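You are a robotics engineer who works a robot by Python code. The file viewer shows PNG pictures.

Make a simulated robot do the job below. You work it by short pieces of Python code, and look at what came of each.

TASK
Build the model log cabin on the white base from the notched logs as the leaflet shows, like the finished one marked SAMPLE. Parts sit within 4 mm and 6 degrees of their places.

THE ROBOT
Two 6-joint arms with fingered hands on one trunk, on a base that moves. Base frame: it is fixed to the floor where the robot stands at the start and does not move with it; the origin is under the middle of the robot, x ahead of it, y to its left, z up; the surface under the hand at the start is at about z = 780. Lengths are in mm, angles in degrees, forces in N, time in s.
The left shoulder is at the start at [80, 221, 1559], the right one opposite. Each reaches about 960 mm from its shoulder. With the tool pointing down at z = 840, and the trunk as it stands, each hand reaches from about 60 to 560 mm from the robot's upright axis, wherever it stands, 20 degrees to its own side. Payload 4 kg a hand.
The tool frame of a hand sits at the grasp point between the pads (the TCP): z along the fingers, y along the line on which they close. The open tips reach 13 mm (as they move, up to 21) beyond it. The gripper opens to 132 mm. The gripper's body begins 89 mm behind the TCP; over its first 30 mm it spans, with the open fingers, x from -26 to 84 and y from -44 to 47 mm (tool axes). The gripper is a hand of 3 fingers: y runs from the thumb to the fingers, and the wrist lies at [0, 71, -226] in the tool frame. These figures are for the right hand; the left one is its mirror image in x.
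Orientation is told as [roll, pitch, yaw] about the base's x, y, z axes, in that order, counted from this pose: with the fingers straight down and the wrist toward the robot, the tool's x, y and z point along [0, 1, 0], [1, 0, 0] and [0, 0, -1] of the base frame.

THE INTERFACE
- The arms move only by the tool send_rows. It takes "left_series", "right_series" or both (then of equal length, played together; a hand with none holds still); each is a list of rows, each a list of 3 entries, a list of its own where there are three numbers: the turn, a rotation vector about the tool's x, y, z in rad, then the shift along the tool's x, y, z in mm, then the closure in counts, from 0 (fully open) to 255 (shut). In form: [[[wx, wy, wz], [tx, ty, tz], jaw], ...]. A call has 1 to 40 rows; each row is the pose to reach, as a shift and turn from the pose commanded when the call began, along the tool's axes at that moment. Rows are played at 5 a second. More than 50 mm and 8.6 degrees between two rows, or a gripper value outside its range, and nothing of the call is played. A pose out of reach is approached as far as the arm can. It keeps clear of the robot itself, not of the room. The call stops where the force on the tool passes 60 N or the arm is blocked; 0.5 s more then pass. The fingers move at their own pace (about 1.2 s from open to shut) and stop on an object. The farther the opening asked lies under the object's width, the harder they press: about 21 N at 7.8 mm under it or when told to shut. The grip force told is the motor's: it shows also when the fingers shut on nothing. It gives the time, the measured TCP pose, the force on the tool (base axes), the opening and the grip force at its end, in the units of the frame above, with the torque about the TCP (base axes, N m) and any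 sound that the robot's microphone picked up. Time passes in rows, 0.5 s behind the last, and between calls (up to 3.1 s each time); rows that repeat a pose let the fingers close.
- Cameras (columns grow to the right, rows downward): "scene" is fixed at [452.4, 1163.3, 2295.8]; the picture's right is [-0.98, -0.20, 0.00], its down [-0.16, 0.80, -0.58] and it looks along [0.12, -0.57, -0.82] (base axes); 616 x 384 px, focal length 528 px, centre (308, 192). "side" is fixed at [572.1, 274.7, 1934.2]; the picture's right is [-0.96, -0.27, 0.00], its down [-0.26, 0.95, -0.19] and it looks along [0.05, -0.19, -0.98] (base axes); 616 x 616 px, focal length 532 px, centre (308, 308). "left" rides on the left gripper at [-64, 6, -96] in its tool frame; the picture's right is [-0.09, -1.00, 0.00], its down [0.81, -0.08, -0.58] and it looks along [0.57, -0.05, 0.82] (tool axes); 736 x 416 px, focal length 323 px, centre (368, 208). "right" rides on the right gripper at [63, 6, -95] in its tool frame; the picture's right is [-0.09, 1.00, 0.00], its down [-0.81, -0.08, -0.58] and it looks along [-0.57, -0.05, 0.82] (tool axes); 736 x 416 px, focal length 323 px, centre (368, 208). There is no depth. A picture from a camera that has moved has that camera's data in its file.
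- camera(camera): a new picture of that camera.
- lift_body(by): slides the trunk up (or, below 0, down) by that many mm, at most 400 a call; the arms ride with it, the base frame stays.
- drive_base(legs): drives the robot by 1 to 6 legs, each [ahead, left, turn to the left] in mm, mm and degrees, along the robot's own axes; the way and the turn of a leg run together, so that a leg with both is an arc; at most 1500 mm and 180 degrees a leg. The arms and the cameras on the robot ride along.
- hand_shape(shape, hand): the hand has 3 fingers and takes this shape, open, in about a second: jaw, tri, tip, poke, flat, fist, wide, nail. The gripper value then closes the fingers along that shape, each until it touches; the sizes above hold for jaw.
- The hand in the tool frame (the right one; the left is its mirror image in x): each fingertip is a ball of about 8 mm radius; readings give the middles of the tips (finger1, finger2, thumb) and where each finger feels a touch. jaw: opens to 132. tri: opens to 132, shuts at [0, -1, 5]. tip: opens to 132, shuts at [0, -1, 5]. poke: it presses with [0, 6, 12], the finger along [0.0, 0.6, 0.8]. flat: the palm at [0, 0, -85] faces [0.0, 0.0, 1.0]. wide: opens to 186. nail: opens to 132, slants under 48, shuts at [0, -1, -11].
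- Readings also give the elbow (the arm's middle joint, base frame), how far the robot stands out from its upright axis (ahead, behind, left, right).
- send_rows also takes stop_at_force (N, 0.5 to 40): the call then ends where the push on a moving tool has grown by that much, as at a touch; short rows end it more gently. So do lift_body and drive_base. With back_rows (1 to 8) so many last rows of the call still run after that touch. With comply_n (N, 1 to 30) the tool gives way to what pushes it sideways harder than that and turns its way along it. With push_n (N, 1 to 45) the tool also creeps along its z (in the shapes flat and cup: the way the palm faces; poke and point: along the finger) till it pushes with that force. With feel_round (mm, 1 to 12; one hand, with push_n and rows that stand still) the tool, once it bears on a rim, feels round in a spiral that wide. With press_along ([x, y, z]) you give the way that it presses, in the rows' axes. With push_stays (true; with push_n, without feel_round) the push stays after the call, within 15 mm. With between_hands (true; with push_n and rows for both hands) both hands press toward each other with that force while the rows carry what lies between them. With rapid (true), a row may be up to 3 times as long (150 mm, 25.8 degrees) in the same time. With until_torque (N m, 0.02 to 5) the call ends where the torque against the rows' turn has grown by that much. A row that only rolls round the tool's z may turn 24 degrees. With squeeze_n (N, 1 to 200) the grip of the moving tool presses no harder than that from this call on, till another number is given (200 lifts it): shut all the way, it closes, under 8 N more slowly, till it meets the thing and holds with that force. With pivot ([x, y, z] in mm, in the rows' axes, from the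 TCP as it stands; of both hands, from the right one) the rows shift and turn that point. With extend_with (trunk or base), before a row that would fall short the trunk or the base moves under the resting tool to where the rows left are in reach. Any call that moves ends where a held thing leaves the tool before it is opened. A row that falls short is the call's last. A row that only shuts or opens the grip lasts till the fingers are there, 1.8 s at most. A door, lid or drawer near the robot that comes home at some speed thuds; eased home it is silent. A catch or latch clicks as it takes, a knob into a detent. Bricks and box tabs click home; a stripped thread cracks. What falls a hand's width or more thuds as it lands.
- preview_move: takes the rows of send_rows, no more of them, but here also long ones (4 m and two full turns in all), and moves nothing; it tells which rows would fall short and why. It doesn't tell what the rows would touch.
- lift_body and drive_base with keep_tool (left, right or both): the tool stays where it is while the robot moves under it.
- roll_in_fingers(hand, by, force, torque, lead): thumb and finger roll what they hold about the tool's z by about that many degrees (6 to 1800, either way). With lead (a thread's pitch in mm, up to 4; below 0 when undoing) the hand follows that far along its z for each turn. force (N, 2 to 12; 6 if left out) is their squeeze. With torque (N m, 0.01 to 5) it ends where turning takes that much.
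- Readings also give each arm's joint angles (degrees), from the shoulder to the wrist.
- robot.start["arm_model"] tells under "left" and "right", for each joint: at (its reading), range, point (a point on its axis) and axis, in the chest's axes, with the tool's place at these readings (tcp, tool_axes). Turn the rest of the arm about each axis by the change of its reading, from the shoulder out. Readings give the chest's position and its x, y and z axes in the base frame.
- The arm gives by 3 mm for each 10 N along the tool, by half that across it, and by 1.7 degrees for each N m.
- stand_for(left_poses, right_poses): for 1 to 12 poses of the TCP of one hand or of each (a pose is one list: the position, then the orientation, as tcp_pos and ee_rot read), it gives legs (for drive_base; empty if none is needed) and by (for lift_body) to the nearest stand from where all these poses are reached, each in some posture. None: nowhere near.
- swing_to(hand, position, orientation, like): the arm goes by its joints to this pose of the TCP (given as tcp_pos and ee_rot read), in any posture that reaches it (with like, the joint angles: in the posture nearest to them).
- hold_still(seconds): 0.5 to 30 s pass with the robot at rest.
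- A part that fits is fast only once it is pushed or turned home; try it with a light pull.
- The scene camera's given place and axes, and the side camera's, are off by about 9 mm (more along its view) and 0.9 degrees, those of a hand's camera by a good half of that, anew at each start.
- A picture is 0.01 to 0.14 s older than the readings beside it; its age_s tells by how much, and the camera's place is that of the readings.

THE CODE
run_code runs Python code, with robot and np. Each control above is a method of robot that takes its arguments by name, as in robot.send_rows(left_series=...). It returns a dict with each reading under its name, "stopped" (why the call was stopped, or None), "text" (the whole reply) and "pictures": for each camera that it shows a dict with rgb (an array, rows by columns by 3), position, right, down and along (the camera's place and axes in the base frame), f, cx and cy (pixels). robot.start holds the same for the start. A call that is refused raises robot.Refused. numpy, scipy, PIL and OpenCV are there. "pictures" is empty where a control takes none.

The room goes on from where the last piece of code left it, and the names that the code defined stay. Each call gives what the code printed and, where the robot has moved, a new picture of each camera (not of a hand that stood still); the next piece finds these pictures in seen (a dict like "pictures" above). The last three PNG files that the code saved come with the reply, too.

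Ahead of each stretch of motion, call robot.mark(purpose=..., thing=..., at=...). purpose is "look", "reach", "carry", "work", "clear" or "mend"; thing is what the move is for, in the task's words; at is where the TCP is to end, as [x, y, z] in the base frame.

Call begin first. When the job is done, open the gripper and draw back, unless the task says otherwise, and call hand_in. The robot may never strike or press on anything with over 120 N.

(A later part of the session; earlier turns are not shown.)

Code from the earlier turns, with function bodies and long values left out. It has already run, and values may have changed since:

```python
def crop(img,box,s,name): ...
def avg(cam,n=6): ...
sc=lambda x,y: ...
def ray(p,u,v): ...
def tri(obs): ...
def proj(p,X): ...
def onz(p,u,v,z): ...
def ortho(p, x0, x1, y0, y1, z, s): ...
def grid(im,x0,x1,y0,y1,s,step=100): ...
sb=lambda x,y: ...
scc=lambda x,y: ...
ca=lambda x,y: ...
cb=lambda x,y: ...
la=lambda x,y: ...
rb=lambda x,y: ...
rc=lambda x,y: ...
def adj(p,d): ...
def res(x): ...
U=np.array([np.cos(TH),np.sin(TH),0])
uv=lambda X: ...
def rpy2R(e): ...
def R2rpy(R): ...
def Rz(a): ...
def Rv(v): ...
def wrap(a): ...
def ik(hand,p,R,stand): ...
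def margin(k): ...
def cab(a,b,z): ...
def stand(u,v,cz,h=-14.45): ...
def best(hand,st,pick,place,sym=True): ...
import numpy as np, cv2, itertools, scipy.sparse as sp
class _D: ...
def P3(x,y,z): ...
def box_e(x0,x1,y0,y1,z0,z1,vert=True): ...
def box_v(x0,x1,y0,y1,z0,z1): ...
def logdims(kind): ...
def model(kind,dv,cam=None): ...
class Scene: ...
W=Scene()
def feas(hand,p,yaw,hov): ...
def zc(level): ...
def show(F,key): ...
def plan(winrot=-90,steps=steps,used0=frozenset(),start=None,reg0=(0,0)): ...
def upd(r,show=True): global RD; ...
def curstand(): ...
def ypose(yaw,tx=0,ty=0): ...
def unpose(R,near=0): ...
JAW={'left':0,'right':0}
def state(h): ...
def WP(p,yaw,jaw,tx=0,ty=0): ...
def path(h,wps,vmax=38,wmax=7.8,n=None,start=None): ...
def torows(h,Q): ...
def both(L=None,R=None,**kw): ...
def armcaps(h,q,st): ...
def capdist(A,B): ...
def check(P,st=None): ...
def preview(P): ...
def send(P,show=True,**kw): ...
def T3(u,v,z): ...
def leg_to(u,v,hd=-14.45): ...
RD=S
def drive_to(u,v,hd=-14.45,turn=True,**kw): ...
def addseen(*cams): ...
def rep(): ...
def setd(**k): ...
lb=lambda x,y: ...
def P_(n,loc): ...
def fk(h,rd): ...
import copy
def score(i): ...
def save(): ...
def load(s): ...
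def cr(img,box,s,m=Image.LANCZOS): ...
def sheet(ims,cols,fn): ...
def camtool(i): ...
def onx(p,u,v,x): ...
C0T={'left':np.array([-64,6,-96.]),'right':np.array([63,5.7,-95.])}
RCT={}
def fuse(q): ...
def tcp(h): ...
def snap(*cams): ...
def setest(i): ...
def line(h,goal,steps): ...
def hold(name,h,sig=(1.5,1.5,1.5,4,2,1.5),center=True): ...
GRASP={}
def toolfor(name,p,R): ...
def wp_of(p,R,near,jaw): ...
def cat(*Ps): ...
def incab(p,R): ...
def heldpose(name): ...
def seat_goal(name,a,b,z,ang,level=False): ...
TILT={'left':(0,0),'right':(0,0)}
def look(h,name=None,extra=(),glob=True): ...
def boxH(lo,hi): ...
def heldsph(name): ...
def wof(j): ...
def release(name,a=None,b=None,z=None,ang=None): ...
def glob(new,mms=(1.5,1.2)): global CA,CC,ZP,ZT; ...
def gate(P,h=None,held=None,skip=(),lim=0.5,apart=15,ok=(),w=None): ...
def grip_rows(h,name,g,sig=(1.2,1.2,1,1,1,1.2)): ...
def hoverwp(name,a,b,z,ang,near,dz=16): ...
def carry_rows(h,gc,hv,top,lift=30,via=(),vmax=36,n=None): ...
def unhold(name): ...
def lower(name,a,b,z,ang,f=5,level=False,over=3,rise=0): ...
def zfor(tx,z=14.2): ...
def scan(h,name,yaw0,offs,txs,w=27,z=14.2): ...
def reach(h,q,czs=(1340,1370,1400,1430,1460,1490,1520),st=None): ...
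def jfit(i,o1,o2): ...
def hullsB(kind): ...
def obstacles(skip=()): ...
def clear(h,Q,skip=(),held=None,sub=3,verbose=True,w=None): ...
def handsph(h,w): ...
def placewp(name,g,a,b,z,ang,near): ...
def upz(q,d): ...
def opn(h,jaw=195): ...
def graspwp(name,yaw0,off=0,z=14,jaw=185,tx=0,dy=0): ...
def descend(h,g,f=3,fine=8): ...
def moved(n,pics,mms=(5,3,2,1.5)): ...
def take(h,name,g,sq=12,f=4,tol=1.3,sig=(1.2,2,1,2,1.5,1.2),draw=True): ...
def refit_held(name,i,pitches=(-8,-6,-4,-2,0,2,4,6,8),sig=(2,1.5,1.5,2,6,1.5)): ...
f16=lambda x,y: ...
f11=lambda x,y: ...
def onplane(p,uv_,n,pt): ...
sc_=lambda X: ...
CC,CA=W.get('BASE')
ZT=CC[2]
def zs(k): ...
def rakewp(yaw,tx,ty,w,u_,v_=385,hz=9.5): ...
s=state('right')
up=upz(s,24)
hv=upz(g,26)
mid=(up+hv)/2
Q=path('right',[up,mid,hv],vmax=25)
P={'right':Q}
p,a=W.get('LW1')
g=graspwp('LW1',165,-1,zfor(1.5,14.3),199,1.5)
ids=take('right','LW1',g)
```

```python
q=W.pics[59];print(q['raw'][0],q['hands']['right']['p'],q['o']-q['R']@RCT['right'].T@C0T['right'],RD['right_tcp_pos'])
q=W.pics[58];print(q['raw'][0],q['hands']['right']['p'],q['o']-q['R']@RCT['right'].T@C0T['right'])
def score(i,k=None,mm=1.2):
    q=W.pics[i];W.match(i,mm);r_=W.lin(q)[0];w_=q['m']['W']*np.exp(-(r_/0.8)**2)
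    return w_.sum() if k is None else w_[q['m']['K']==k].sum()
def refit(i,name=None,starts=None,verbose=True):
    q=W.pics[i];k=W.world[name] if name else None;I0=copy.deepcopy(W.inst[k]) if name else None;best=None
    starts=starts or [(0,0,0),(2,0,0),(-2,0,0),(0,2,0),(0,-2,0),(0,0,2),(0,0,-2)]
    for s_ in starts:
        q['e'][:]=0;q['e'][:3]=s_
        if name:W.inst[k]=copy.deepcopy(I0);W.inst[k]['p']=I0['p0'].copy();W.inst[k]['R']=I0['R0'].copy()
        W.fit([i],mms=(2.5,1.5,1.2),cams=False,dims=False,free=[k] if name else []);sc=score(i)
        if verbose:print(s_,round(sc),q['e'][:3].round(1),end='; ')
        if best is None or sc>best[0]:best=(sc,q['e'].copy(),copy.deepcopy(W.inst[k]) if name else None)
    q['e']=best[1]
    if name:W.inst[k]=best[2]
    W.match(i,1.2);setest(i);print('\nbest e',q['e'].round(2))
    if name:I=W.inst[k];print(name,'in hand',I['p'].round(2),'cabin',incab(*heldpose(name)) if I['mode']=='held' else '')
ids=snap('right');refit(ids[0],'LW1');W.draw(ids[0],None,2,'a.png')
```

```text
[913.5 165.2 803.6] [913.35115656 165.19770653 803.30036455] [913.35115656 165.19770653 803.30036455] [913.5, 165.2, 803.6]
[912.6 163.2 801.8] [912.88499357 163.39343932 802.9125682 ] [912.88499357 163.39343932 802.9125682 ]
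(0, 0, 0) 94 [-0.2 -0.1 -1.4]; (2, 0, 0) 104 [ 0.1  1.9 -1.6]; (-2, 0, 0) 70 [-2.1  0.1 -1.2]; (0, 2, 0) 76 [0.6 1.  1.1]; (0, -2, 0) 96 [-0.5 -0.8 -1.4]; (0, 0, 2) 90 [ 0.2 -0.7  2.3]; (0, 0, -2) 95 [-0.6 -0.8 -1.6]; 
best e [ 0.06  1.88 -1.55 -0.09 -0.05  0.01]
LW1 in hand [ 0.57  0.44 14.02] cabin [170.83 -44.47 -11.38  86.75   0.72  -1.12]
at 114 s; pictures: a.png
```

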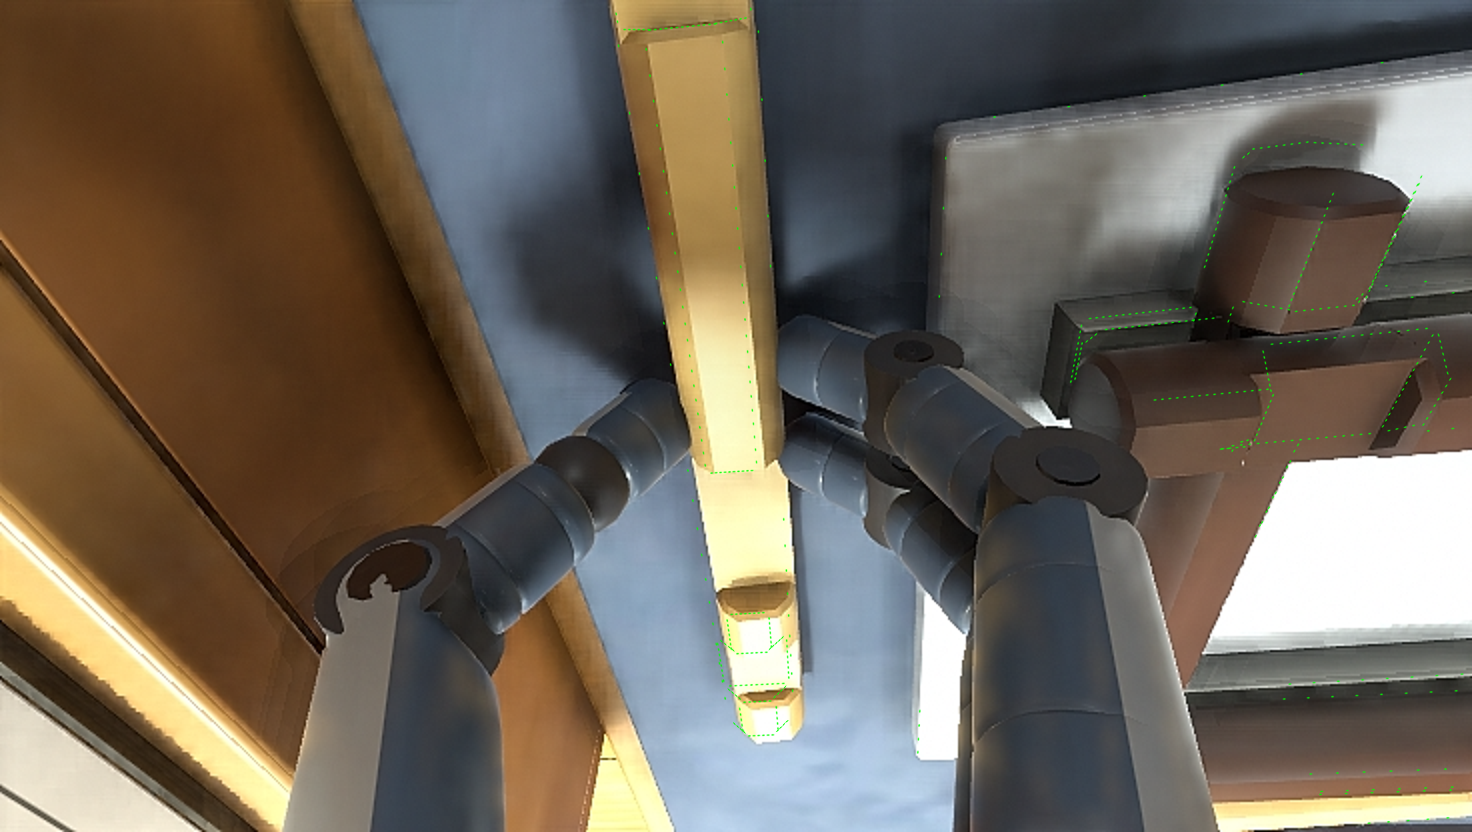

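```python
W.draw(58,None,2,'a.png')
for st_ in [(0,-3,0),(0,-4,-1),(1,-3,-1),(0,-3,1)]:
    q=W.pics[60];q['e'][:]=0;q['e'][:3]=st_;W.fit([60],mms=(2.5,1.5,1.2),cams=False,dims=False,free=[]);print(st_,score(60),q['e'].round(2))
print(score(58),score(56))
W.draw(60,None,2,'b.png')
```

```text
(0, -3, 0) 95.77303017686089 [-0.71 -1.26 -1.62  0.07 -0.01  0.03]
(0, -4, -1) 108.60150318449264 [-0.81 -1.52 -1.69 -0.03 -0.04  0.03]
(1, -3, -1) 100.97940473204919 [-0.8  -1.3  -1.72 -0.02 -0.04  0.03]
(0, -3, 1) 97.65597940859246 [-0.55 -0.88 -1.48  0.05 -0.01  0.03]
145.42120453646766 168.95159787484724
at 114 s; pictures: a.png, b.png
```

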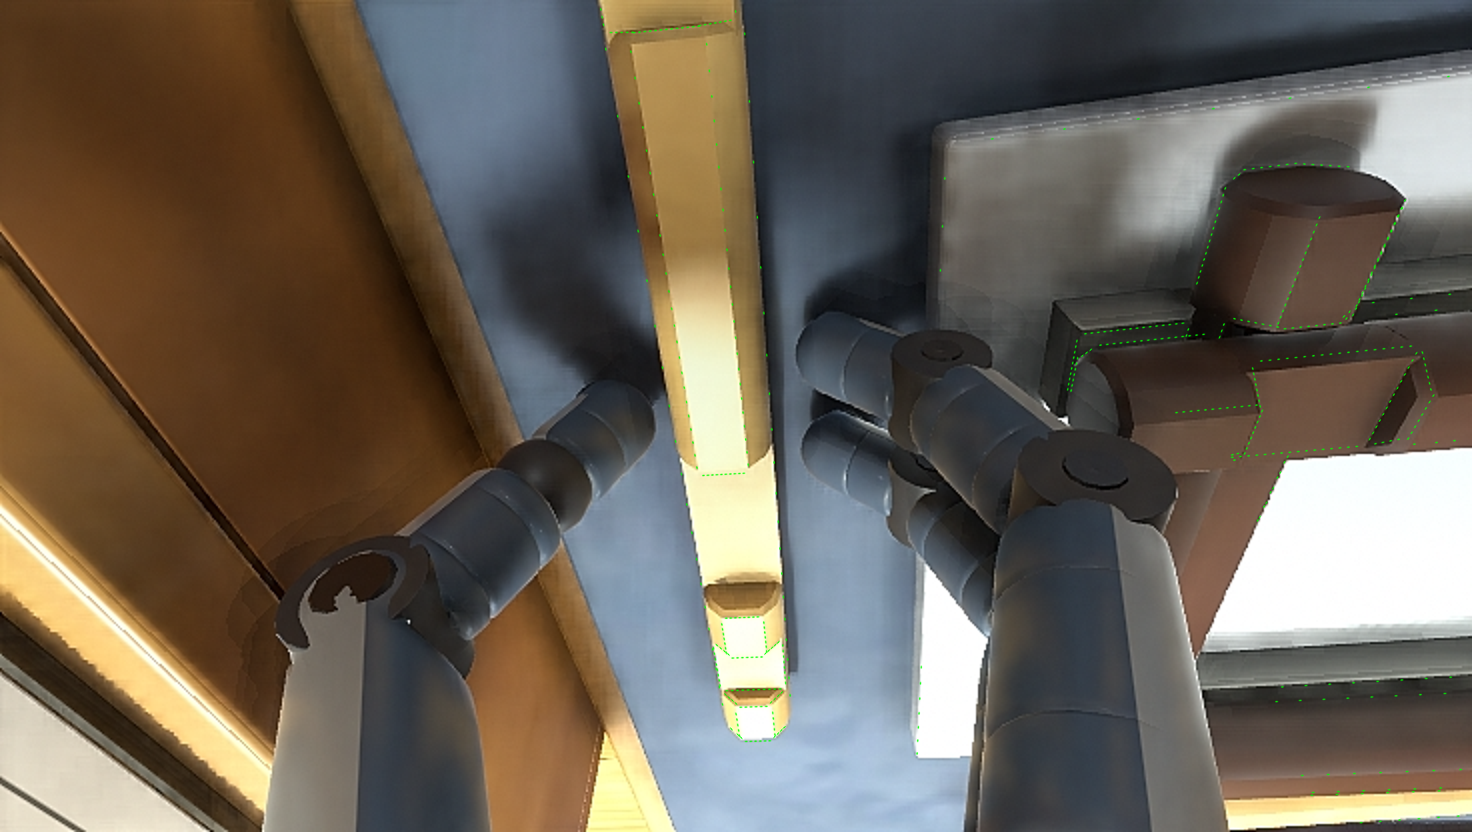

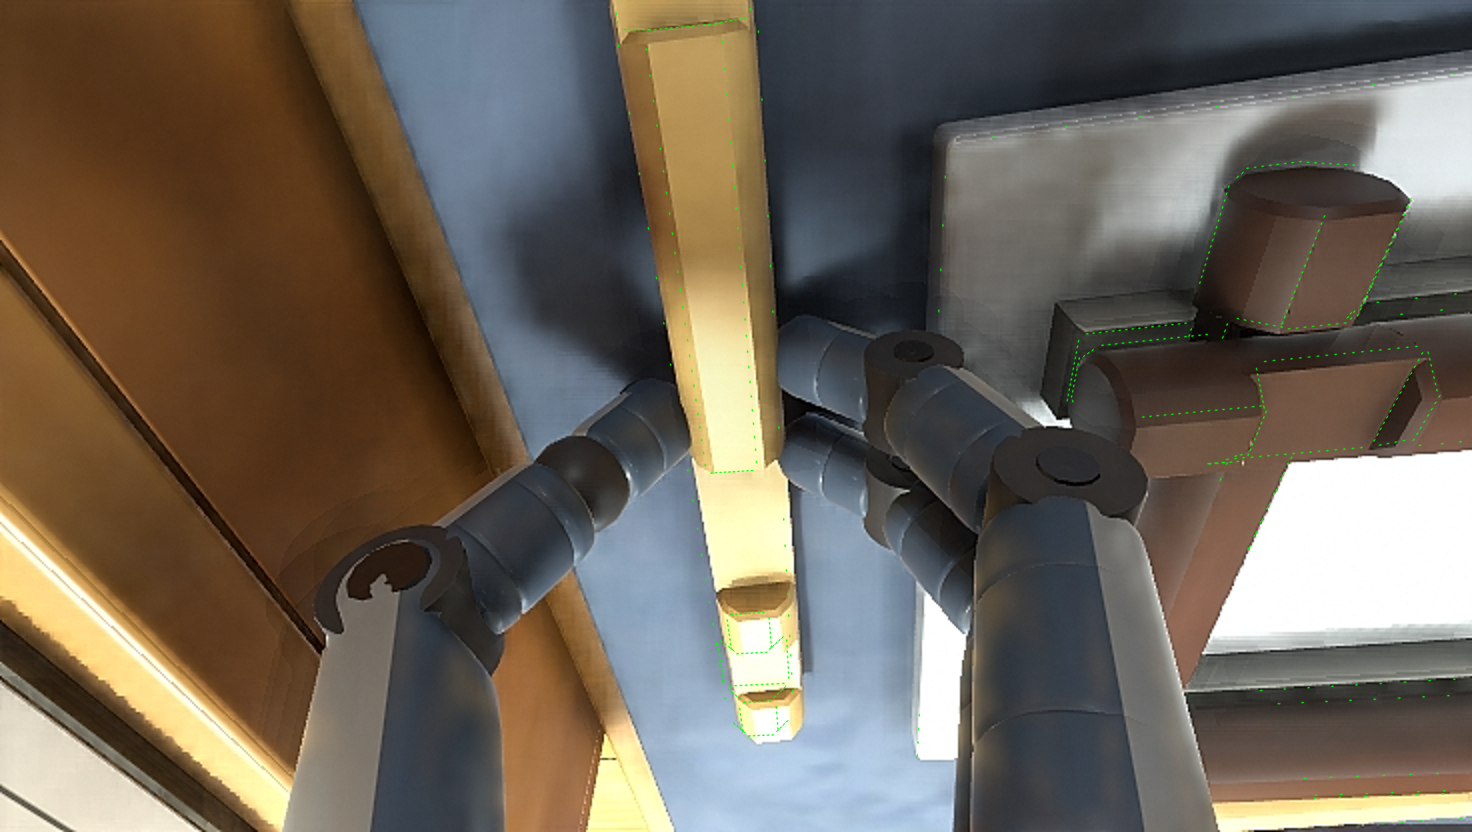

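```python
W.esig[:3]=0.9
def carry_e(i,j):
    """start picture j from the tool pose found in picture i (hand did not move)"""
    h=W.pics[i]['cam'];p,R=W.tool(W.pics[i],h);q=W.pics[j];q['e'][:]=0;p2,R2=W.tool(q,h);q['e'][:3]=p-p2
GRASP['right']=W.tool(W.pics[58],'right');unhold('LW1');hold('LW1','right',sig=(1.2,2.5,1,3,1.5,2))
k=W.world['LW1'];W.pics[60]['world']['LW1']=k;W.pics[59]['world']['LW1']=k;carry_e(58,60)
print(W.inst[k]['p']);W.inst[k]['p'][1]+=1.5
W.fit([60],mms=(3,2,1.5,1.2),cams=False,dims=False,free=[k]);setest(60);print(score(60),W.pics[60]['e'].round(2),W.inst[k]['p'].round(2),incab(*heldpose('LW1')))
W.draw(60,None,2,'a.png')
def take(h,name,g,sq=12,f=4,tol=1.4,sig=(1.2,2.5,1,3,1.5,2),draw=True,extra=()):
    Q=descend(h,g);clear(h,Q);print('shift',(g-state(h))[:6].round(1))
    r=send({h:Q},stop_at_force=f);ids=look(h);d=g-state(h);print('left to go',d[:6].round(1))
    if abs(d[2])<tol and np.hypot(d[0],d[1])<2.5: ids=shut(h,name,g,ids[0],sq,sig)
    if draw:W.draw(ids[0],None,2,'a.png')
    return ids
def shut(h,name,g,i0,sq=12,sig=(1.2,2.5,1,3,1.5,2)):
    GRASP[h]=tcp(h);r=send({h:opn(h,255)[None]},squeeze_n=sq)
    hold(name,h,sig=sig);TILT[h]=tuple(g[4:6]);k=W.world[name];I=W.inst[k]
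    c=I['p']+I['R']@[0,0,9.5]
    if I['kind'] in 'SMLW':
        I['p'][1]+=(1.5-c[1]);I['p0']=I['p'].copy()
    ids=snap(h);carry_e(i0,ids[0]);W.fit(ids,mms=(3,2,1.5,1.2),cams=False,dims=False,free=[k]);setest(ids[0])
    print(name,'in hand',I['p'].round(2),'cabin',incab(*heldpose(name)),'score',round(score(ids[0],k)))
    return ids
for k,I in enumerate(W.inst):
    if I['mode']=='held':print(k,I['name'],I['hand'],(I['p']+I['R']@[0,0,9.5]).round(1))
```

```text
[ 0.2628959  -0.91765654 13.62280217]
147.63225532001746 [-0.66 -0.85 -1.69  0.06  0.01  0.02] [ 0.16  1.02 13.61] [170.16 -46.83 -11.13  87.99  -0.41  -3.62]
22 DS1 left [-0.9  0.2  4.6]
24 G1 left [ 0.1 -0.6 31.6]
26 DS2 left [-0.  -0.5  4.5]
28 DM1 right [2.2 1.5 9.2]
31 DM1 right [ 2.8 -0.2  6.3]
34 DM2 right [-47.2  -0.1   6.5]
35 DM2 right [-47.4   0.1   8.5]
42 LW1 right [0.4 0.4 4.5]
43 LW1 right [0.2 1.4 4.1]
at 114 s; pictures: a.png
```

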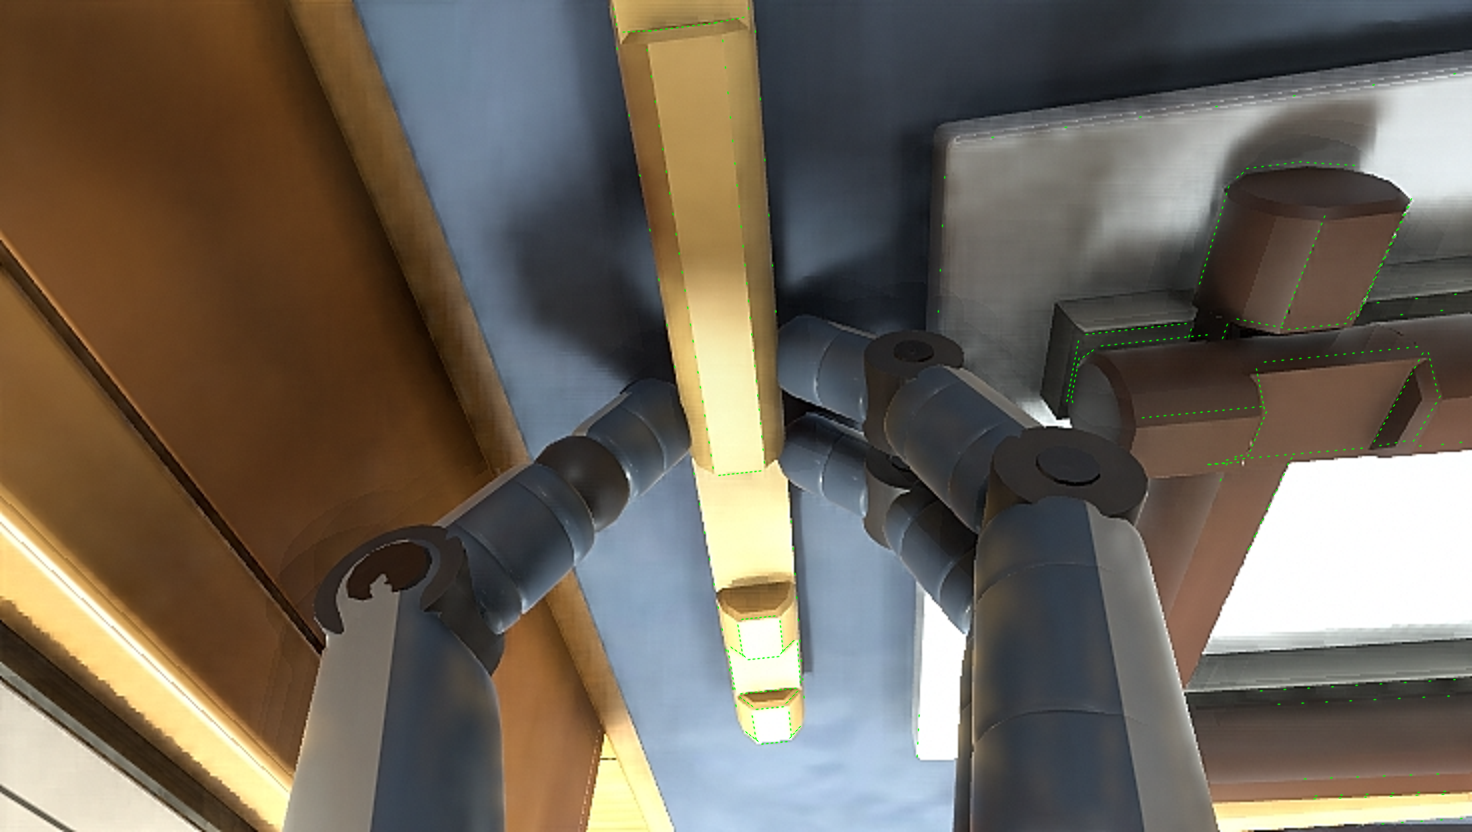

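```python
def shut(h,name,g,i0,sq=12,sig=(1.2,2.5,1,3,1.5,2),y0=0.2):
    GRASP[h]=tcp(h);r=send({h:opn(h,255)[None]},squeeze_n=sq)
    hold(name,h,sig=sig);TILT[h]=tuple(g[4:6]);k=W.world[name];I=W.inst[k]
    c=I['p']+I['R']@[0,0,9.5]
    if I['kind'] in 'SMLW':
        I['p'][1]+=(y0-c[1]);I['p0']=I['p'].copy()
    ids=snap(h);carry_e(i0,ids[0]);W.fit(ids,mms=(3,2,1.5,1.2),cams=False,dims=False,free=[k]);setest(ids[0])
    I=W.inst[k];print(name,'in hand',I['p'].round(2),'cabin',incab(*heldpose(name)),'score',round(score(ids[0],k)))
    return ids
print(uv(CC),CA)
gL=graspwp('LS2',-107,0,14.2,180);print(gL);reach('left',gL)
for nm,a in (('4f',80),('4n',-80)):
    q=placewp('LS2',gL,a,0,zs(2),-90 if True else 90,-193);q2=placewp('LS2',gL,a,0,zs(2),90,-193);print(nm,q.round(1),q2.round(1))
    qq=q if abs(q[3]+193)<30 else q2;reach('left',qq);reach('left',upz(qq,50))
g1=graspwp('LS1',-104,0,14.2,180);print(g1);reach('left',g1)
h5=hoverwp('LW1',0,-55,zs(3),0,77,dz=0);print(h5);reach('right',h5);reach('right',upz(h5,50))
for u_,v_ in ((680,170),(700,200),(720,150)):
    reach('right',WP(T3(u_,v_,ZT+120),77,255))
print(W.get('LS2'),W.get('LS1'))
```

```text
[671.1 430.5 789.1] -13.396655667008273
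[ 688.54602096  541.9273181   803.3027697  -106.92743415    0.            0.          180.        ]
1340:7(0.63,-108,97) 1370:11(0.66,-104,93) 1400:14(0.69,-101,90) 1430:18(0.72,-97,86) 1460:22(0.75,-93,83) 1490:26(0.79,-89,80) 1520:30(0.82,-85,77)
4f [835.1 230.9 834.6 -13.4  -0.    0.  255. ] [ 835.1  230.9  834.6 -193.4   -0.     0.   255. ]
1340:22(0.85,-68,150) 1370:24(0.86,-64,148) 1400:26(0.89,-59,146) 1430:28(0.91,-54,144) 1460:25(0.93,-49,141) 1490:15(0.96,-43,137) 1520:4(0.98,-35,130)
1340:20(0.82,-75,152) 1370:21(0.83,-71,151) 1400:23(0.85,-67,149) 1430:24(0.87,-62,148) 1460:27(0.89,-57,145) 1490:29(0.92,-52,143) 1520:22(0.94,-47,140)
4n [679.5 267.9 834.6 -13.4  -0.    0.  255. ] [ 679.5  267.9  834.6 -193.4   -0.     0.   255. ]
1340:29(0.69,-80,143) 1370:31(0.71,-75,141) 1400:33(0.74,-71,139) 1430:35(0.76,-67,137) 1460:38(0.79,-62,134) 1490:41(0.82,-57,131) 1520:44(0.85,-53,128)
1340:25(0.65,-87,147) 1370:27(0.67,-83,145) 1400:29(0.69,-78,143) 1430:31(0.72,-74,141) 1460:34(0.74,-69,138) 1490:36(0.77,-65,136) 1520:39(0.80,-61,133)
[ 884.77906651  483.19939259  803.3027697  -104.45855215    0.            0.          180.        ]
1340:14(0.86,-101,90) 1370:18(0.88,-97,87) 1400:22(0.91,-93,84) 1430:25(0.93,-88,80) 1460:15(0.96,-83,76) 1490:5(0.98,-77,70) 1520:-6(1.01,-68,61)
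[744.41769649 194.33784476 843.96267184  76.1850521   -2.21816872   0.2627096  255.        ]
1340:-2(0.80,-117,-84) 1370:1(0.82,-114,-81) 1400:5(0.84,-110,-78) 1430:9(0.87,-106,-75) 1460:13(0.89,-102,-71) 1490:18(0.92,-97,-68) 1520:21(0.94,-92,-64)
1340:-8(0.77,-123,-90) 1370:-5(0.79,-120,-86) 1400:-1(0.81,-116,-83) 1430:2(0.83,-113,-80) 1460:6(0.85,-109,-77) 1490:10(0.87,-105,-74) 1520:15(0.90,-100,-70)
1340:3(0.72,-112,-111) 1370:7(0.74,-108,-108) 1400:10(0.76,-105,-105) 1430:14(0.78,-101,-101) 1460:17(0.80,-98,-98) 1490:21(0.83,-94,-95) 1520:25(0.85,-90,-92)
1340:3(0.75,-112,-108) 1370:6(0.77,-109,-104) 1400:9(0.79,-106,-101) 1430:13(0.81,-102,-98) 1460:16(0.83,-99,-95) 1490:20(0.85,-95,-91) 1520:24(0.88,-91,-88)
1340:7(0.78,-108,-110) 1370:10(0.79,-105,-107) 1400:14(0.81,-101,-104) 1430:17(0.83,-98,-101) 1460:21(0.85,-94,-98) 1490:25(0.87,-90,-95) 1520:29(0.90,-86,-91)
(array([688.54602096, 541.9273181 , 789.1027697 ]), np.float64(163.07256584635712)) (array([884.77906651, 483.19939259, 789.1027697 ]), np.float64(165.54144785472286))
at 114 s; pictures: none, as the robot has not moved
```

```python
ids=look('left');moved('LS2',ids,mms=(2.5,1.5,1.2));W.draw(ids[0],None,2,'a.png')
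gL=graspwp('LS2',-107,0,14.4,180);print((gL-state('left')).round(1))
s=state('right');up=upz(s,45);up[:3]-=3*U
park=WP(T3(725,165,ZT+105),90,255)
mid=WP(T3(795,290,ZT+112),135,255)
R_=path('right',[up,mid,park],vmax=34);print(len(R_));
L0=descend('left',gL);print(len(L0))
L_=np.vstack([np.tile(state('left'),(len(R_)-len(L0),1)),L0])
P={'left':L_,'right':R_};gate(P,'right',held='LW1',ok=('LS2',))
print(R_.round(1))
```

```text
pic [61] e [ 0.06 -0.04  0.37 -0.   -0.   -0.  ]
LS2 moved [ 0.3 -0.1 -0. ] 0.0
[  0.3   0.9 -27.8   0.2   0.1   0.    0. ]
13
9
rows 13 arms apart 166 {'left': (np.float64(10.5), 0, 1, [-9.0, -7.0, 106.0, 41.0, -101.0, 90.0]), 'right': (np.float64(12.7), 1, 8, [-0.0, 21.0, 85.0, -38.0, -93.0, -112.0])}
clear [('table', 1.5, 12.0), ('DL1', 8.5, 12.0), ('LS2', 9.0, 11.3)]
clear [('shelf', 12.9, 0.0), ('*table', 13.4, 0.0), ('table', 15.0, 0.0), ('BASE', 17.2, 0.0), ('DM1', 17.2, 0.0), ('leaflet', 21.5, 0.0), ('*BASE', 29.9, 0.0)]
[[912.3 164.8 817.4 164.2   1.4  -0.2 255. ]
 [909.3 165.  848.9 164.1   1.4  -0.2 255. ]
 [895.7 149.8 872.3 159.    1.   -0.1 255. ]
 [879.3 128.8 886.4 151.7   0.6  -0.1 255. ]
 [863.3 108.2 895.6 144.5   0.3  -0.  255. ]
 [847.2  88.3 900.7 137.2   0.   -0.  255. ]
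 [830.9  69.7 901.1 130.    0.    0.  255. ]
 [814.6  51.7 901.  122.7   0.    0.  255. ]
 [798.4  34.2 900.5 115.4   0.    0.  255. ]
 [782.5  17.5 899.6 108.2   0.    0.  255. ]
 [766.6   1.4 898.1 100.9   0.    0.  255. ]
 [751.  -13.8 895.7  93.6   0.    0.  255. ]
 [743.2 -21.1 894.1  90.    0.    0.  255. ]]
at 114 s; pictures: a.png
```

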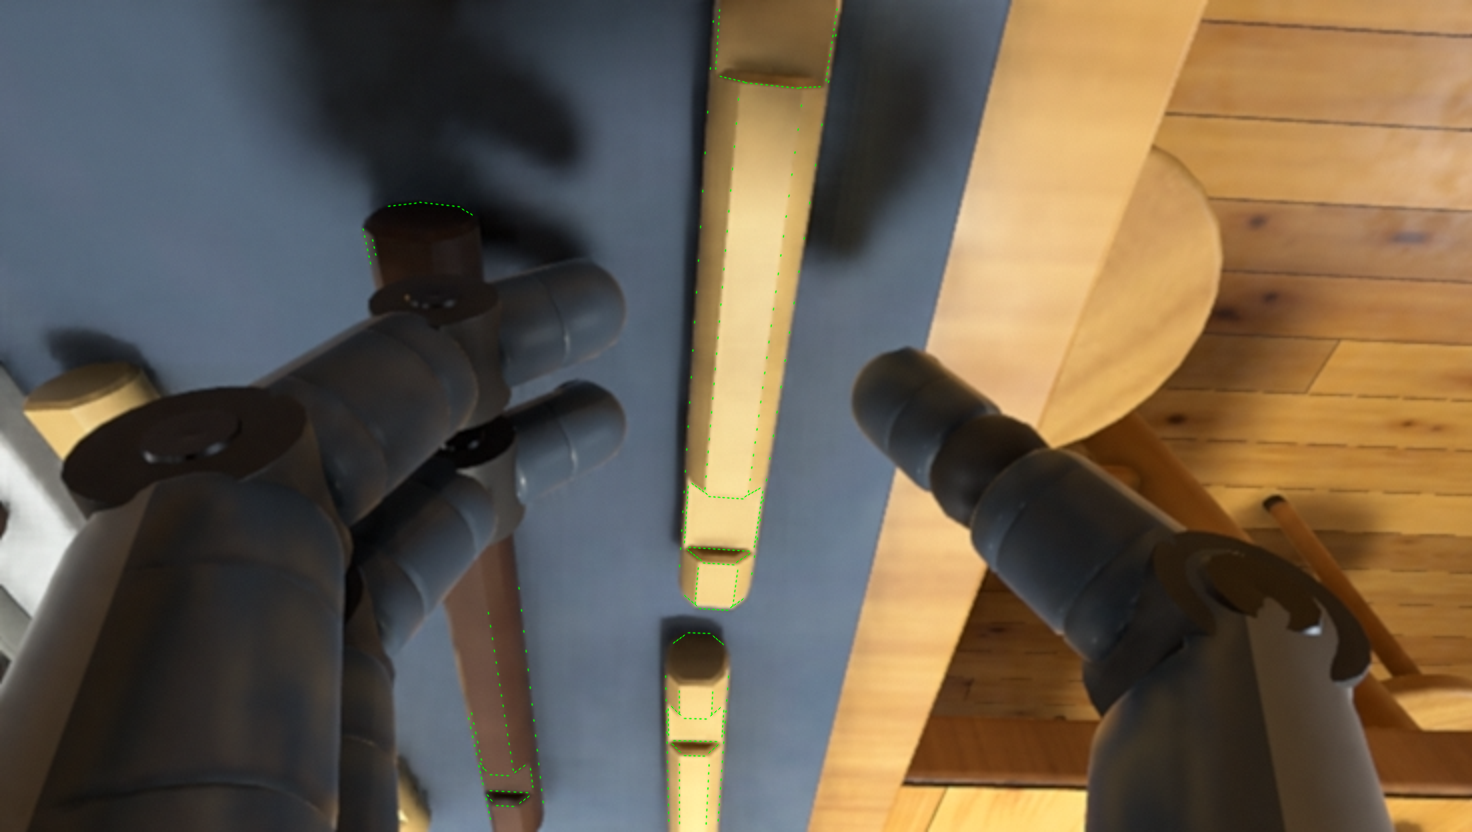

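```python
robot.mark(purpose='reach',thing='light short log (step 4); window log is lifted aside',at=[float(x) for x in gL[:3]])
r=send(P)
ids=look('left');d=gL-state('left');print(d.round(1))
if abs(d[2])<1.4 and np.hypot(d[0],d[1])<3: ids=shut('left','LS2',gL,ids[0])
W.draw(ids[0],None,2,'a.png')
```

```text
t 117.5 stopped: None chest [232.3, 415.4, 1397.3] base [228.0, 418.5, -14.6]
  left [689.2, 541.3, 805.0] [-0.1, 0.0, -107.0] F [-0.3, -0.4, -1.2] w 39.8 gf 0.0 j [-9.2, -7.5, 0.0, 105.6, -40.4, -100.5, -90.0]
  right [742.5, -23.4, 896.1] [0.2, -0.1, 89.8] F [0.1, 0.5, -0.4] w 17.6 gf 11.7 j [0.6, 21.1, 0.0, 85.7, -38.4, -93.5, -112.1]
  * ['right_touch: [[11.9, 11.2, 5.1], [-10.7, 12.1, 5.8], [-0.7, -7.3, 4.3]]', "left joints allow a turn about the tool's z of: [80.0, -20.0]", "right joints allow a turn about the tool's z of: [40.0, -60.0]"]
pic [62] e [ 0.29 -0.26  0.5  -0.02  0.01 -0.  ]
[-0.6  0.3 -1.6  0.1  0.   0.1  0. ]
at 117 s; pictures: scene, right, left, side, a.png
```

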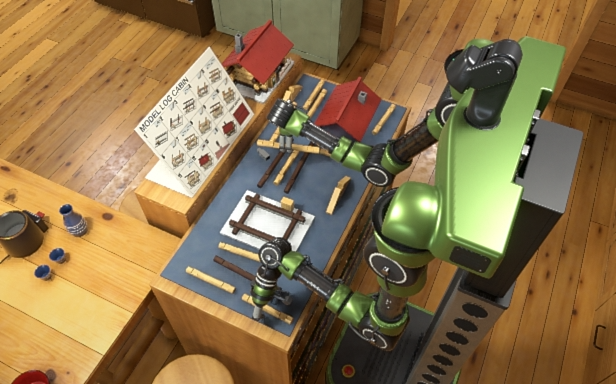

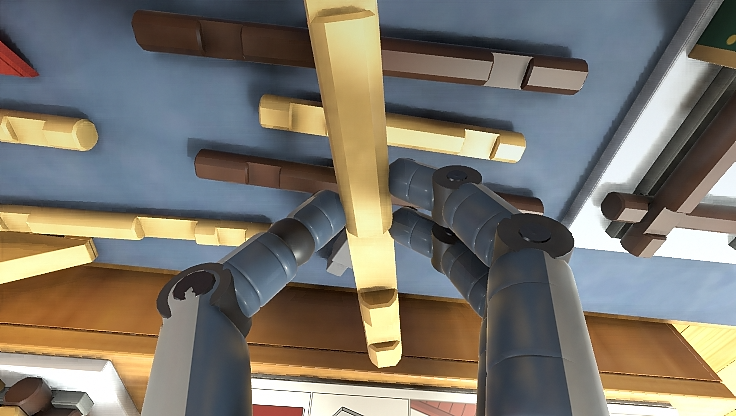

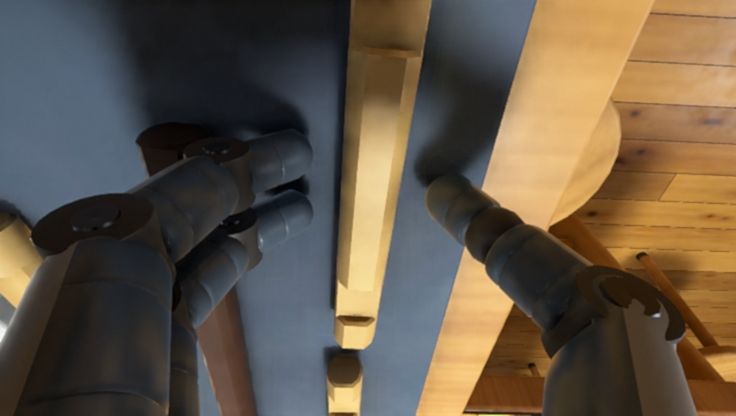

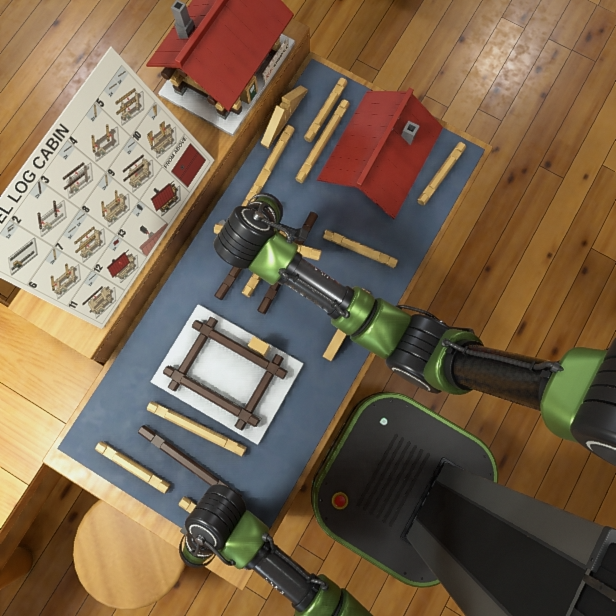

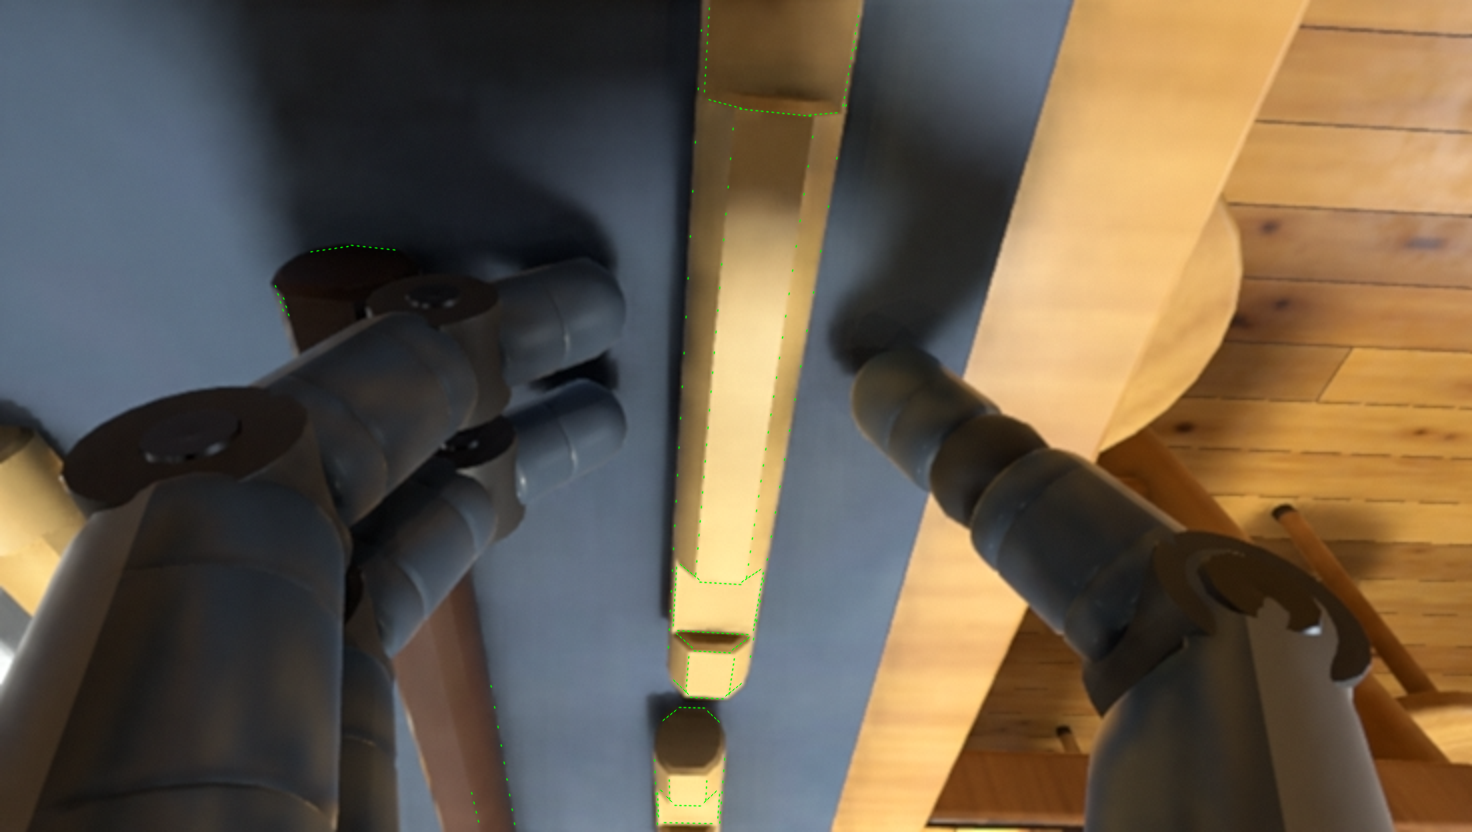

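```python
def shut(h,name,g,i0,sq=12,sig=(1.2,2.5,1,3,1.5,2),y0=0.2,move=False):
    if move:
        g=g.copy();g[6]=JAW[h];gc=g.copy();gc[6]=255;GRASP[h]=(g[:3],ypose(*g[3:6]));r=send({h:np.array([g,gc])},squeeze_n=sq)
    else:
        GRASP[h]=tcp(h);r=send({h:opn(h,255)[None]},squeeze_n=sq)
    hold(name,h,sig=sig);TILT[h]=tuple(g[4:6]);k=W.world[name];I=W.inst[k]
    c=I['p']+I['R']@[0,0,9.5]
    if I['kind'] in 'SMLW':
        I['p'][1]+=(y0-c[1]);I['p0']=I['p'].copy()
    ids=snap(h);q=W.pics[ids[0]];q['e'][:]=0;q['e'][:3]=GRASP[h][0]-W.tool(q,h)[0]
    W.fit(ids,mms=(3,2,1.5,1.2),cams=False,dims=False,free=[k]);setest(ids[0])
    I=W.inst[k];print(name,'in hand',(I['p']+I['R']@[0,0,9.5]).round(2),'cabin',incab(*heldpose(name)),'score',round(score(ids[0],k)))
    return ids
ids=shut('left','LS2',gL,ids[0],move=True)
W.draw(ids[0],None,2,'a.png')
```

```text
t 119.2 stopped: None chest [232.4, 415.6, 1397.2] base [228.0, 418.5, -14.6]
  left [688.1, 542.5, 803.2] [-0.1, 0.0, -107.0] F [0.1, 0.6, -0.1] w 18.4 gf 11.8 j [-9.3, -7.7, 0.0, 105.6, -40.4, -100.3, -89.7]
  right [742.3, -23.0, 896.2] [0.3, 0.0, 89.9] F [-0.4, 0.1, 0.3] w 17.7 gf 12.4 j [0.5, 21.0, 0.0, 85.7, -38.5, -93.6, -112.2]
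  * ['left_touch: [[-12.5, 8.9, 5.0], [12.5, 9.3, 4.6], [-0.4, -11.4, 3.5]]', 'right_touch: [[11.3, 11.3, 5.1], [-11.0, 10.1, 6.2], [0.7, -8.3, 3.4]]', "left joints allow a turn about the tool's z of: [80.0, -20.0]"]
LS2 in hand [-0.79 -0.7   3.56] cabin [-135.53  269.53   -8.49  176.36    0.64   -1.45] score 72
at 119 s; pictures: scene, left, side, a.png
```

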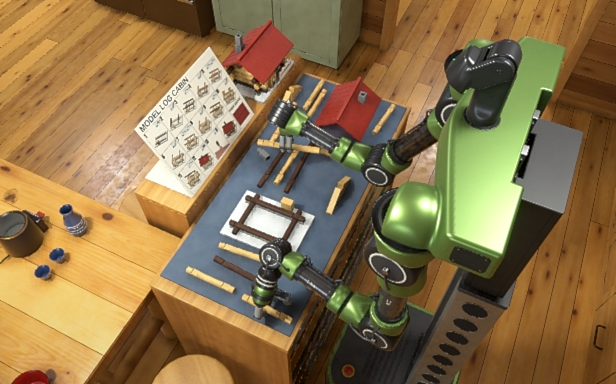

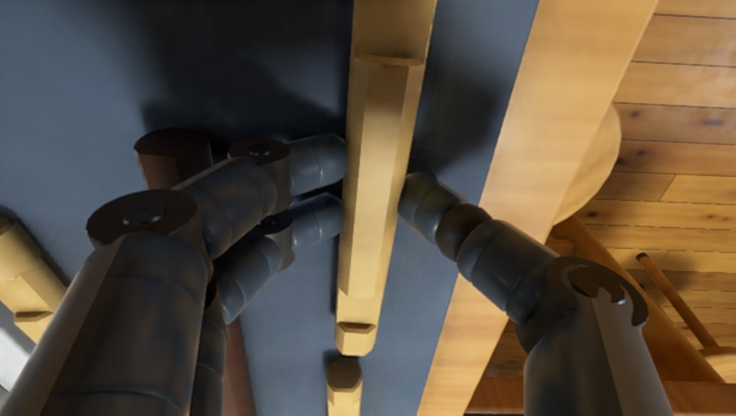

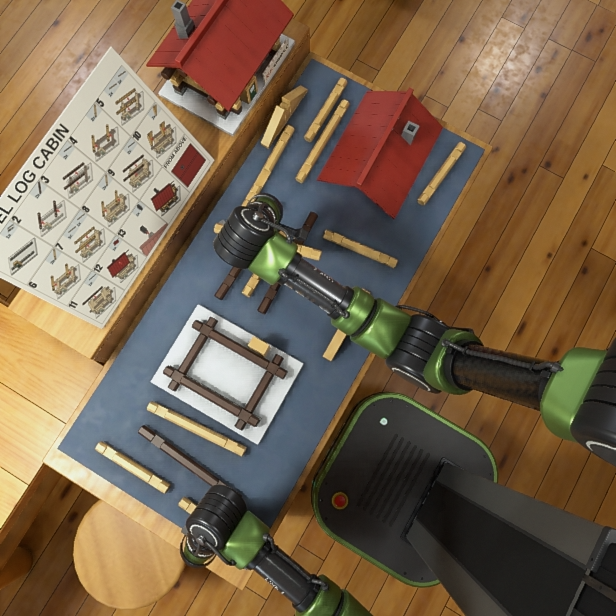

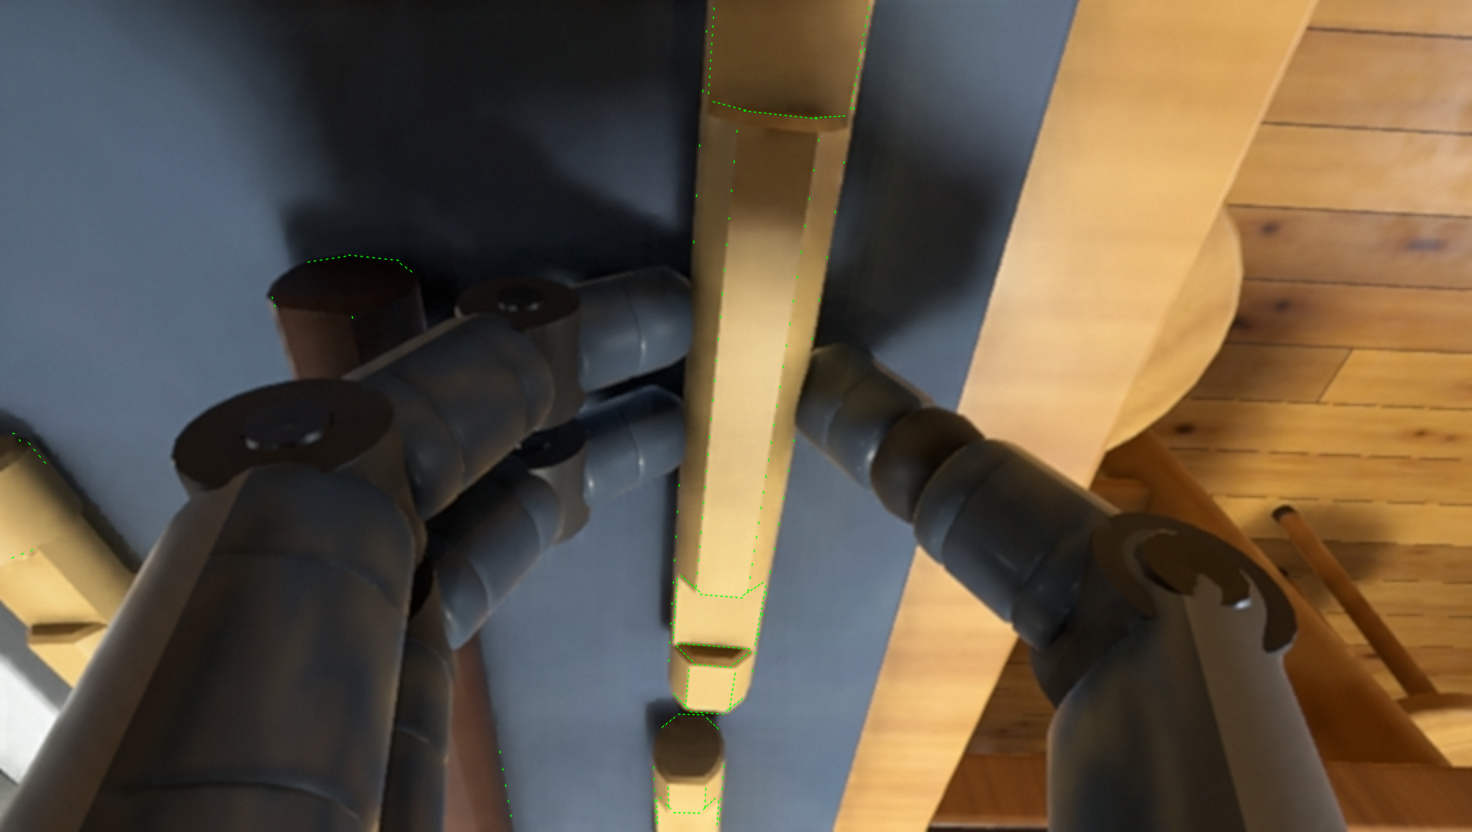

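```python
def carry(h,name,a,b,z,ang,near,top=None,dz=13,via=(),other=None,go=True,ok=(),vmax=36,lift=30,apart=15):
    hv=hoverwp(name,a,b,z,ang,near,dz=dz);gc=opn(h,255)
    Q=carry_rows(h,gc,hv,top or max(hv[2]+32,gc[2]+60),via=via,vmax=vmax,lift=lift)
    P={h:Q}
    if other is not None:
        o='left' if h=='right' else 'right';Qo=path(o,other)
        n=max(len(Q),len(Qo));P={h:carry_rows(h,gc,hv,top or max(hv[2]+32,gc[2]+60),via=via,vmax=vmax,lift=lift,n=n),o:path(o,other,n=n)}
    gate(P,h,held=name,ok=ok,apart=apart)
    return P,hv
P,hv=carry('left','LS2',-80,0,zs(2),90,-193);print(P['left'].round(1))
robot.mark(purpose='carry',thing='light short log (step 4, near end)',at=[float(x) for x in upz(hv,-13)[:3]])
r=send(P);ids=look('left','LS2');W.draw(ids[0],None,2,'a.png')
```

```text
rows 14 arms apart 66 {'left': (np.float64(9.3), 1, 5, [-38.0, 6.0, 99.0, 25.0, -75.0, 141.0])}
clear [('*DM2', 6.6, 13.0), ('*DM1', 7.6, 13.0), ('*DS2', 14.0, 13.0), ('*BASE', 16.3, 13.0), ('DS2', 17.2, 13.0), ('*table', 17.6, 0.0), ('table', 19.1, 0.0)]
[[ 688.3  541.9  821.1 -107.    -0.    -0.   255. ]
 [ 687.9  530.3  850.6 -110.7   -0.1   -0.1  255. ]
 [ 687.1  506.3  862.1 -118.2   -0.2   -0.1  255. ]
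 [ 686.2  482.3  868.9 -125.8   -0.3   -0.2  255. ]
 [ 685.4  458.3  873.6 -133.3   -0.5   -0.2  255. ]
 [ 684.5  434.3  876.8 -140.9   -0.6   -0.3  255. ]
 [ 683.7  410.3  878.4 -148.4   -0.7   -0.3  255. ]
 [ 682.9  386.3  878.3 -156.    -0.8   -0.4  255. ]
 [ 682.   362.3  877.9 -163.5   -1.    -0.5  255. ]
 [ 681.2  338.3  876.9 -171.1   -1.1   -0.5  255. ]
 [ 680.3  314.3  875.4 -178.6   -1.2   -0.6  255. ]
 [ 679.5  290.3  872.9 -186.2   -1.4   -0.6  255. ]
 [ 678.7  267.3  863.9 -193.4   -1.5   -0.7  255. ]
 [ 678.7  267.3  846.5 -193.4   -1.5   -0.7  255. ]]
t 122.6 stopped: None chest [232.4, 415.1, 1397.3] base [228.0, 418.5, -14.6]
  left [678.8, 268.1, 845.6] [-0.8, -1.5, 166.9] F [-0.3, 0.1, -1.7] w 18.4 gf 11.7 j [-38.1, 5.5, 0.0, 98.3, -25.1, -74.2, -140.1]
  right [742.0, -23.3, 896.2] [0.3, 0.0, 89.9] F [-0.2, 0.6, -0.1] w 17.8 gf 11.7 j [0.5, 21.0, 0.0, 85.8, -38.5, -93.6, -112.2]
  * ['left_touch: [[-11.4, 8.4, 4.8], [11.9, 9.3, 5.0], [0.2, -11.0, 3.6]]', 'right_touch: [[11.6, 10.4, 3.6], [-12.1, 10.2, 5.2], [-0.2, -9.0, 4.2]]', "left joints allow a turn about the tool's z of: [20.0, -70.0]"]
pic [64] e [-0.45 -1.33 -0.83  0.05 -0.1   0.1 ]
LS2 in hand [-0.44 -1.1  13.62] cabin [-79.2   -0.97  31.04  90.39  -0.14  -0.48]
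at 123 s; pictures: scene, left, side, a.png
```

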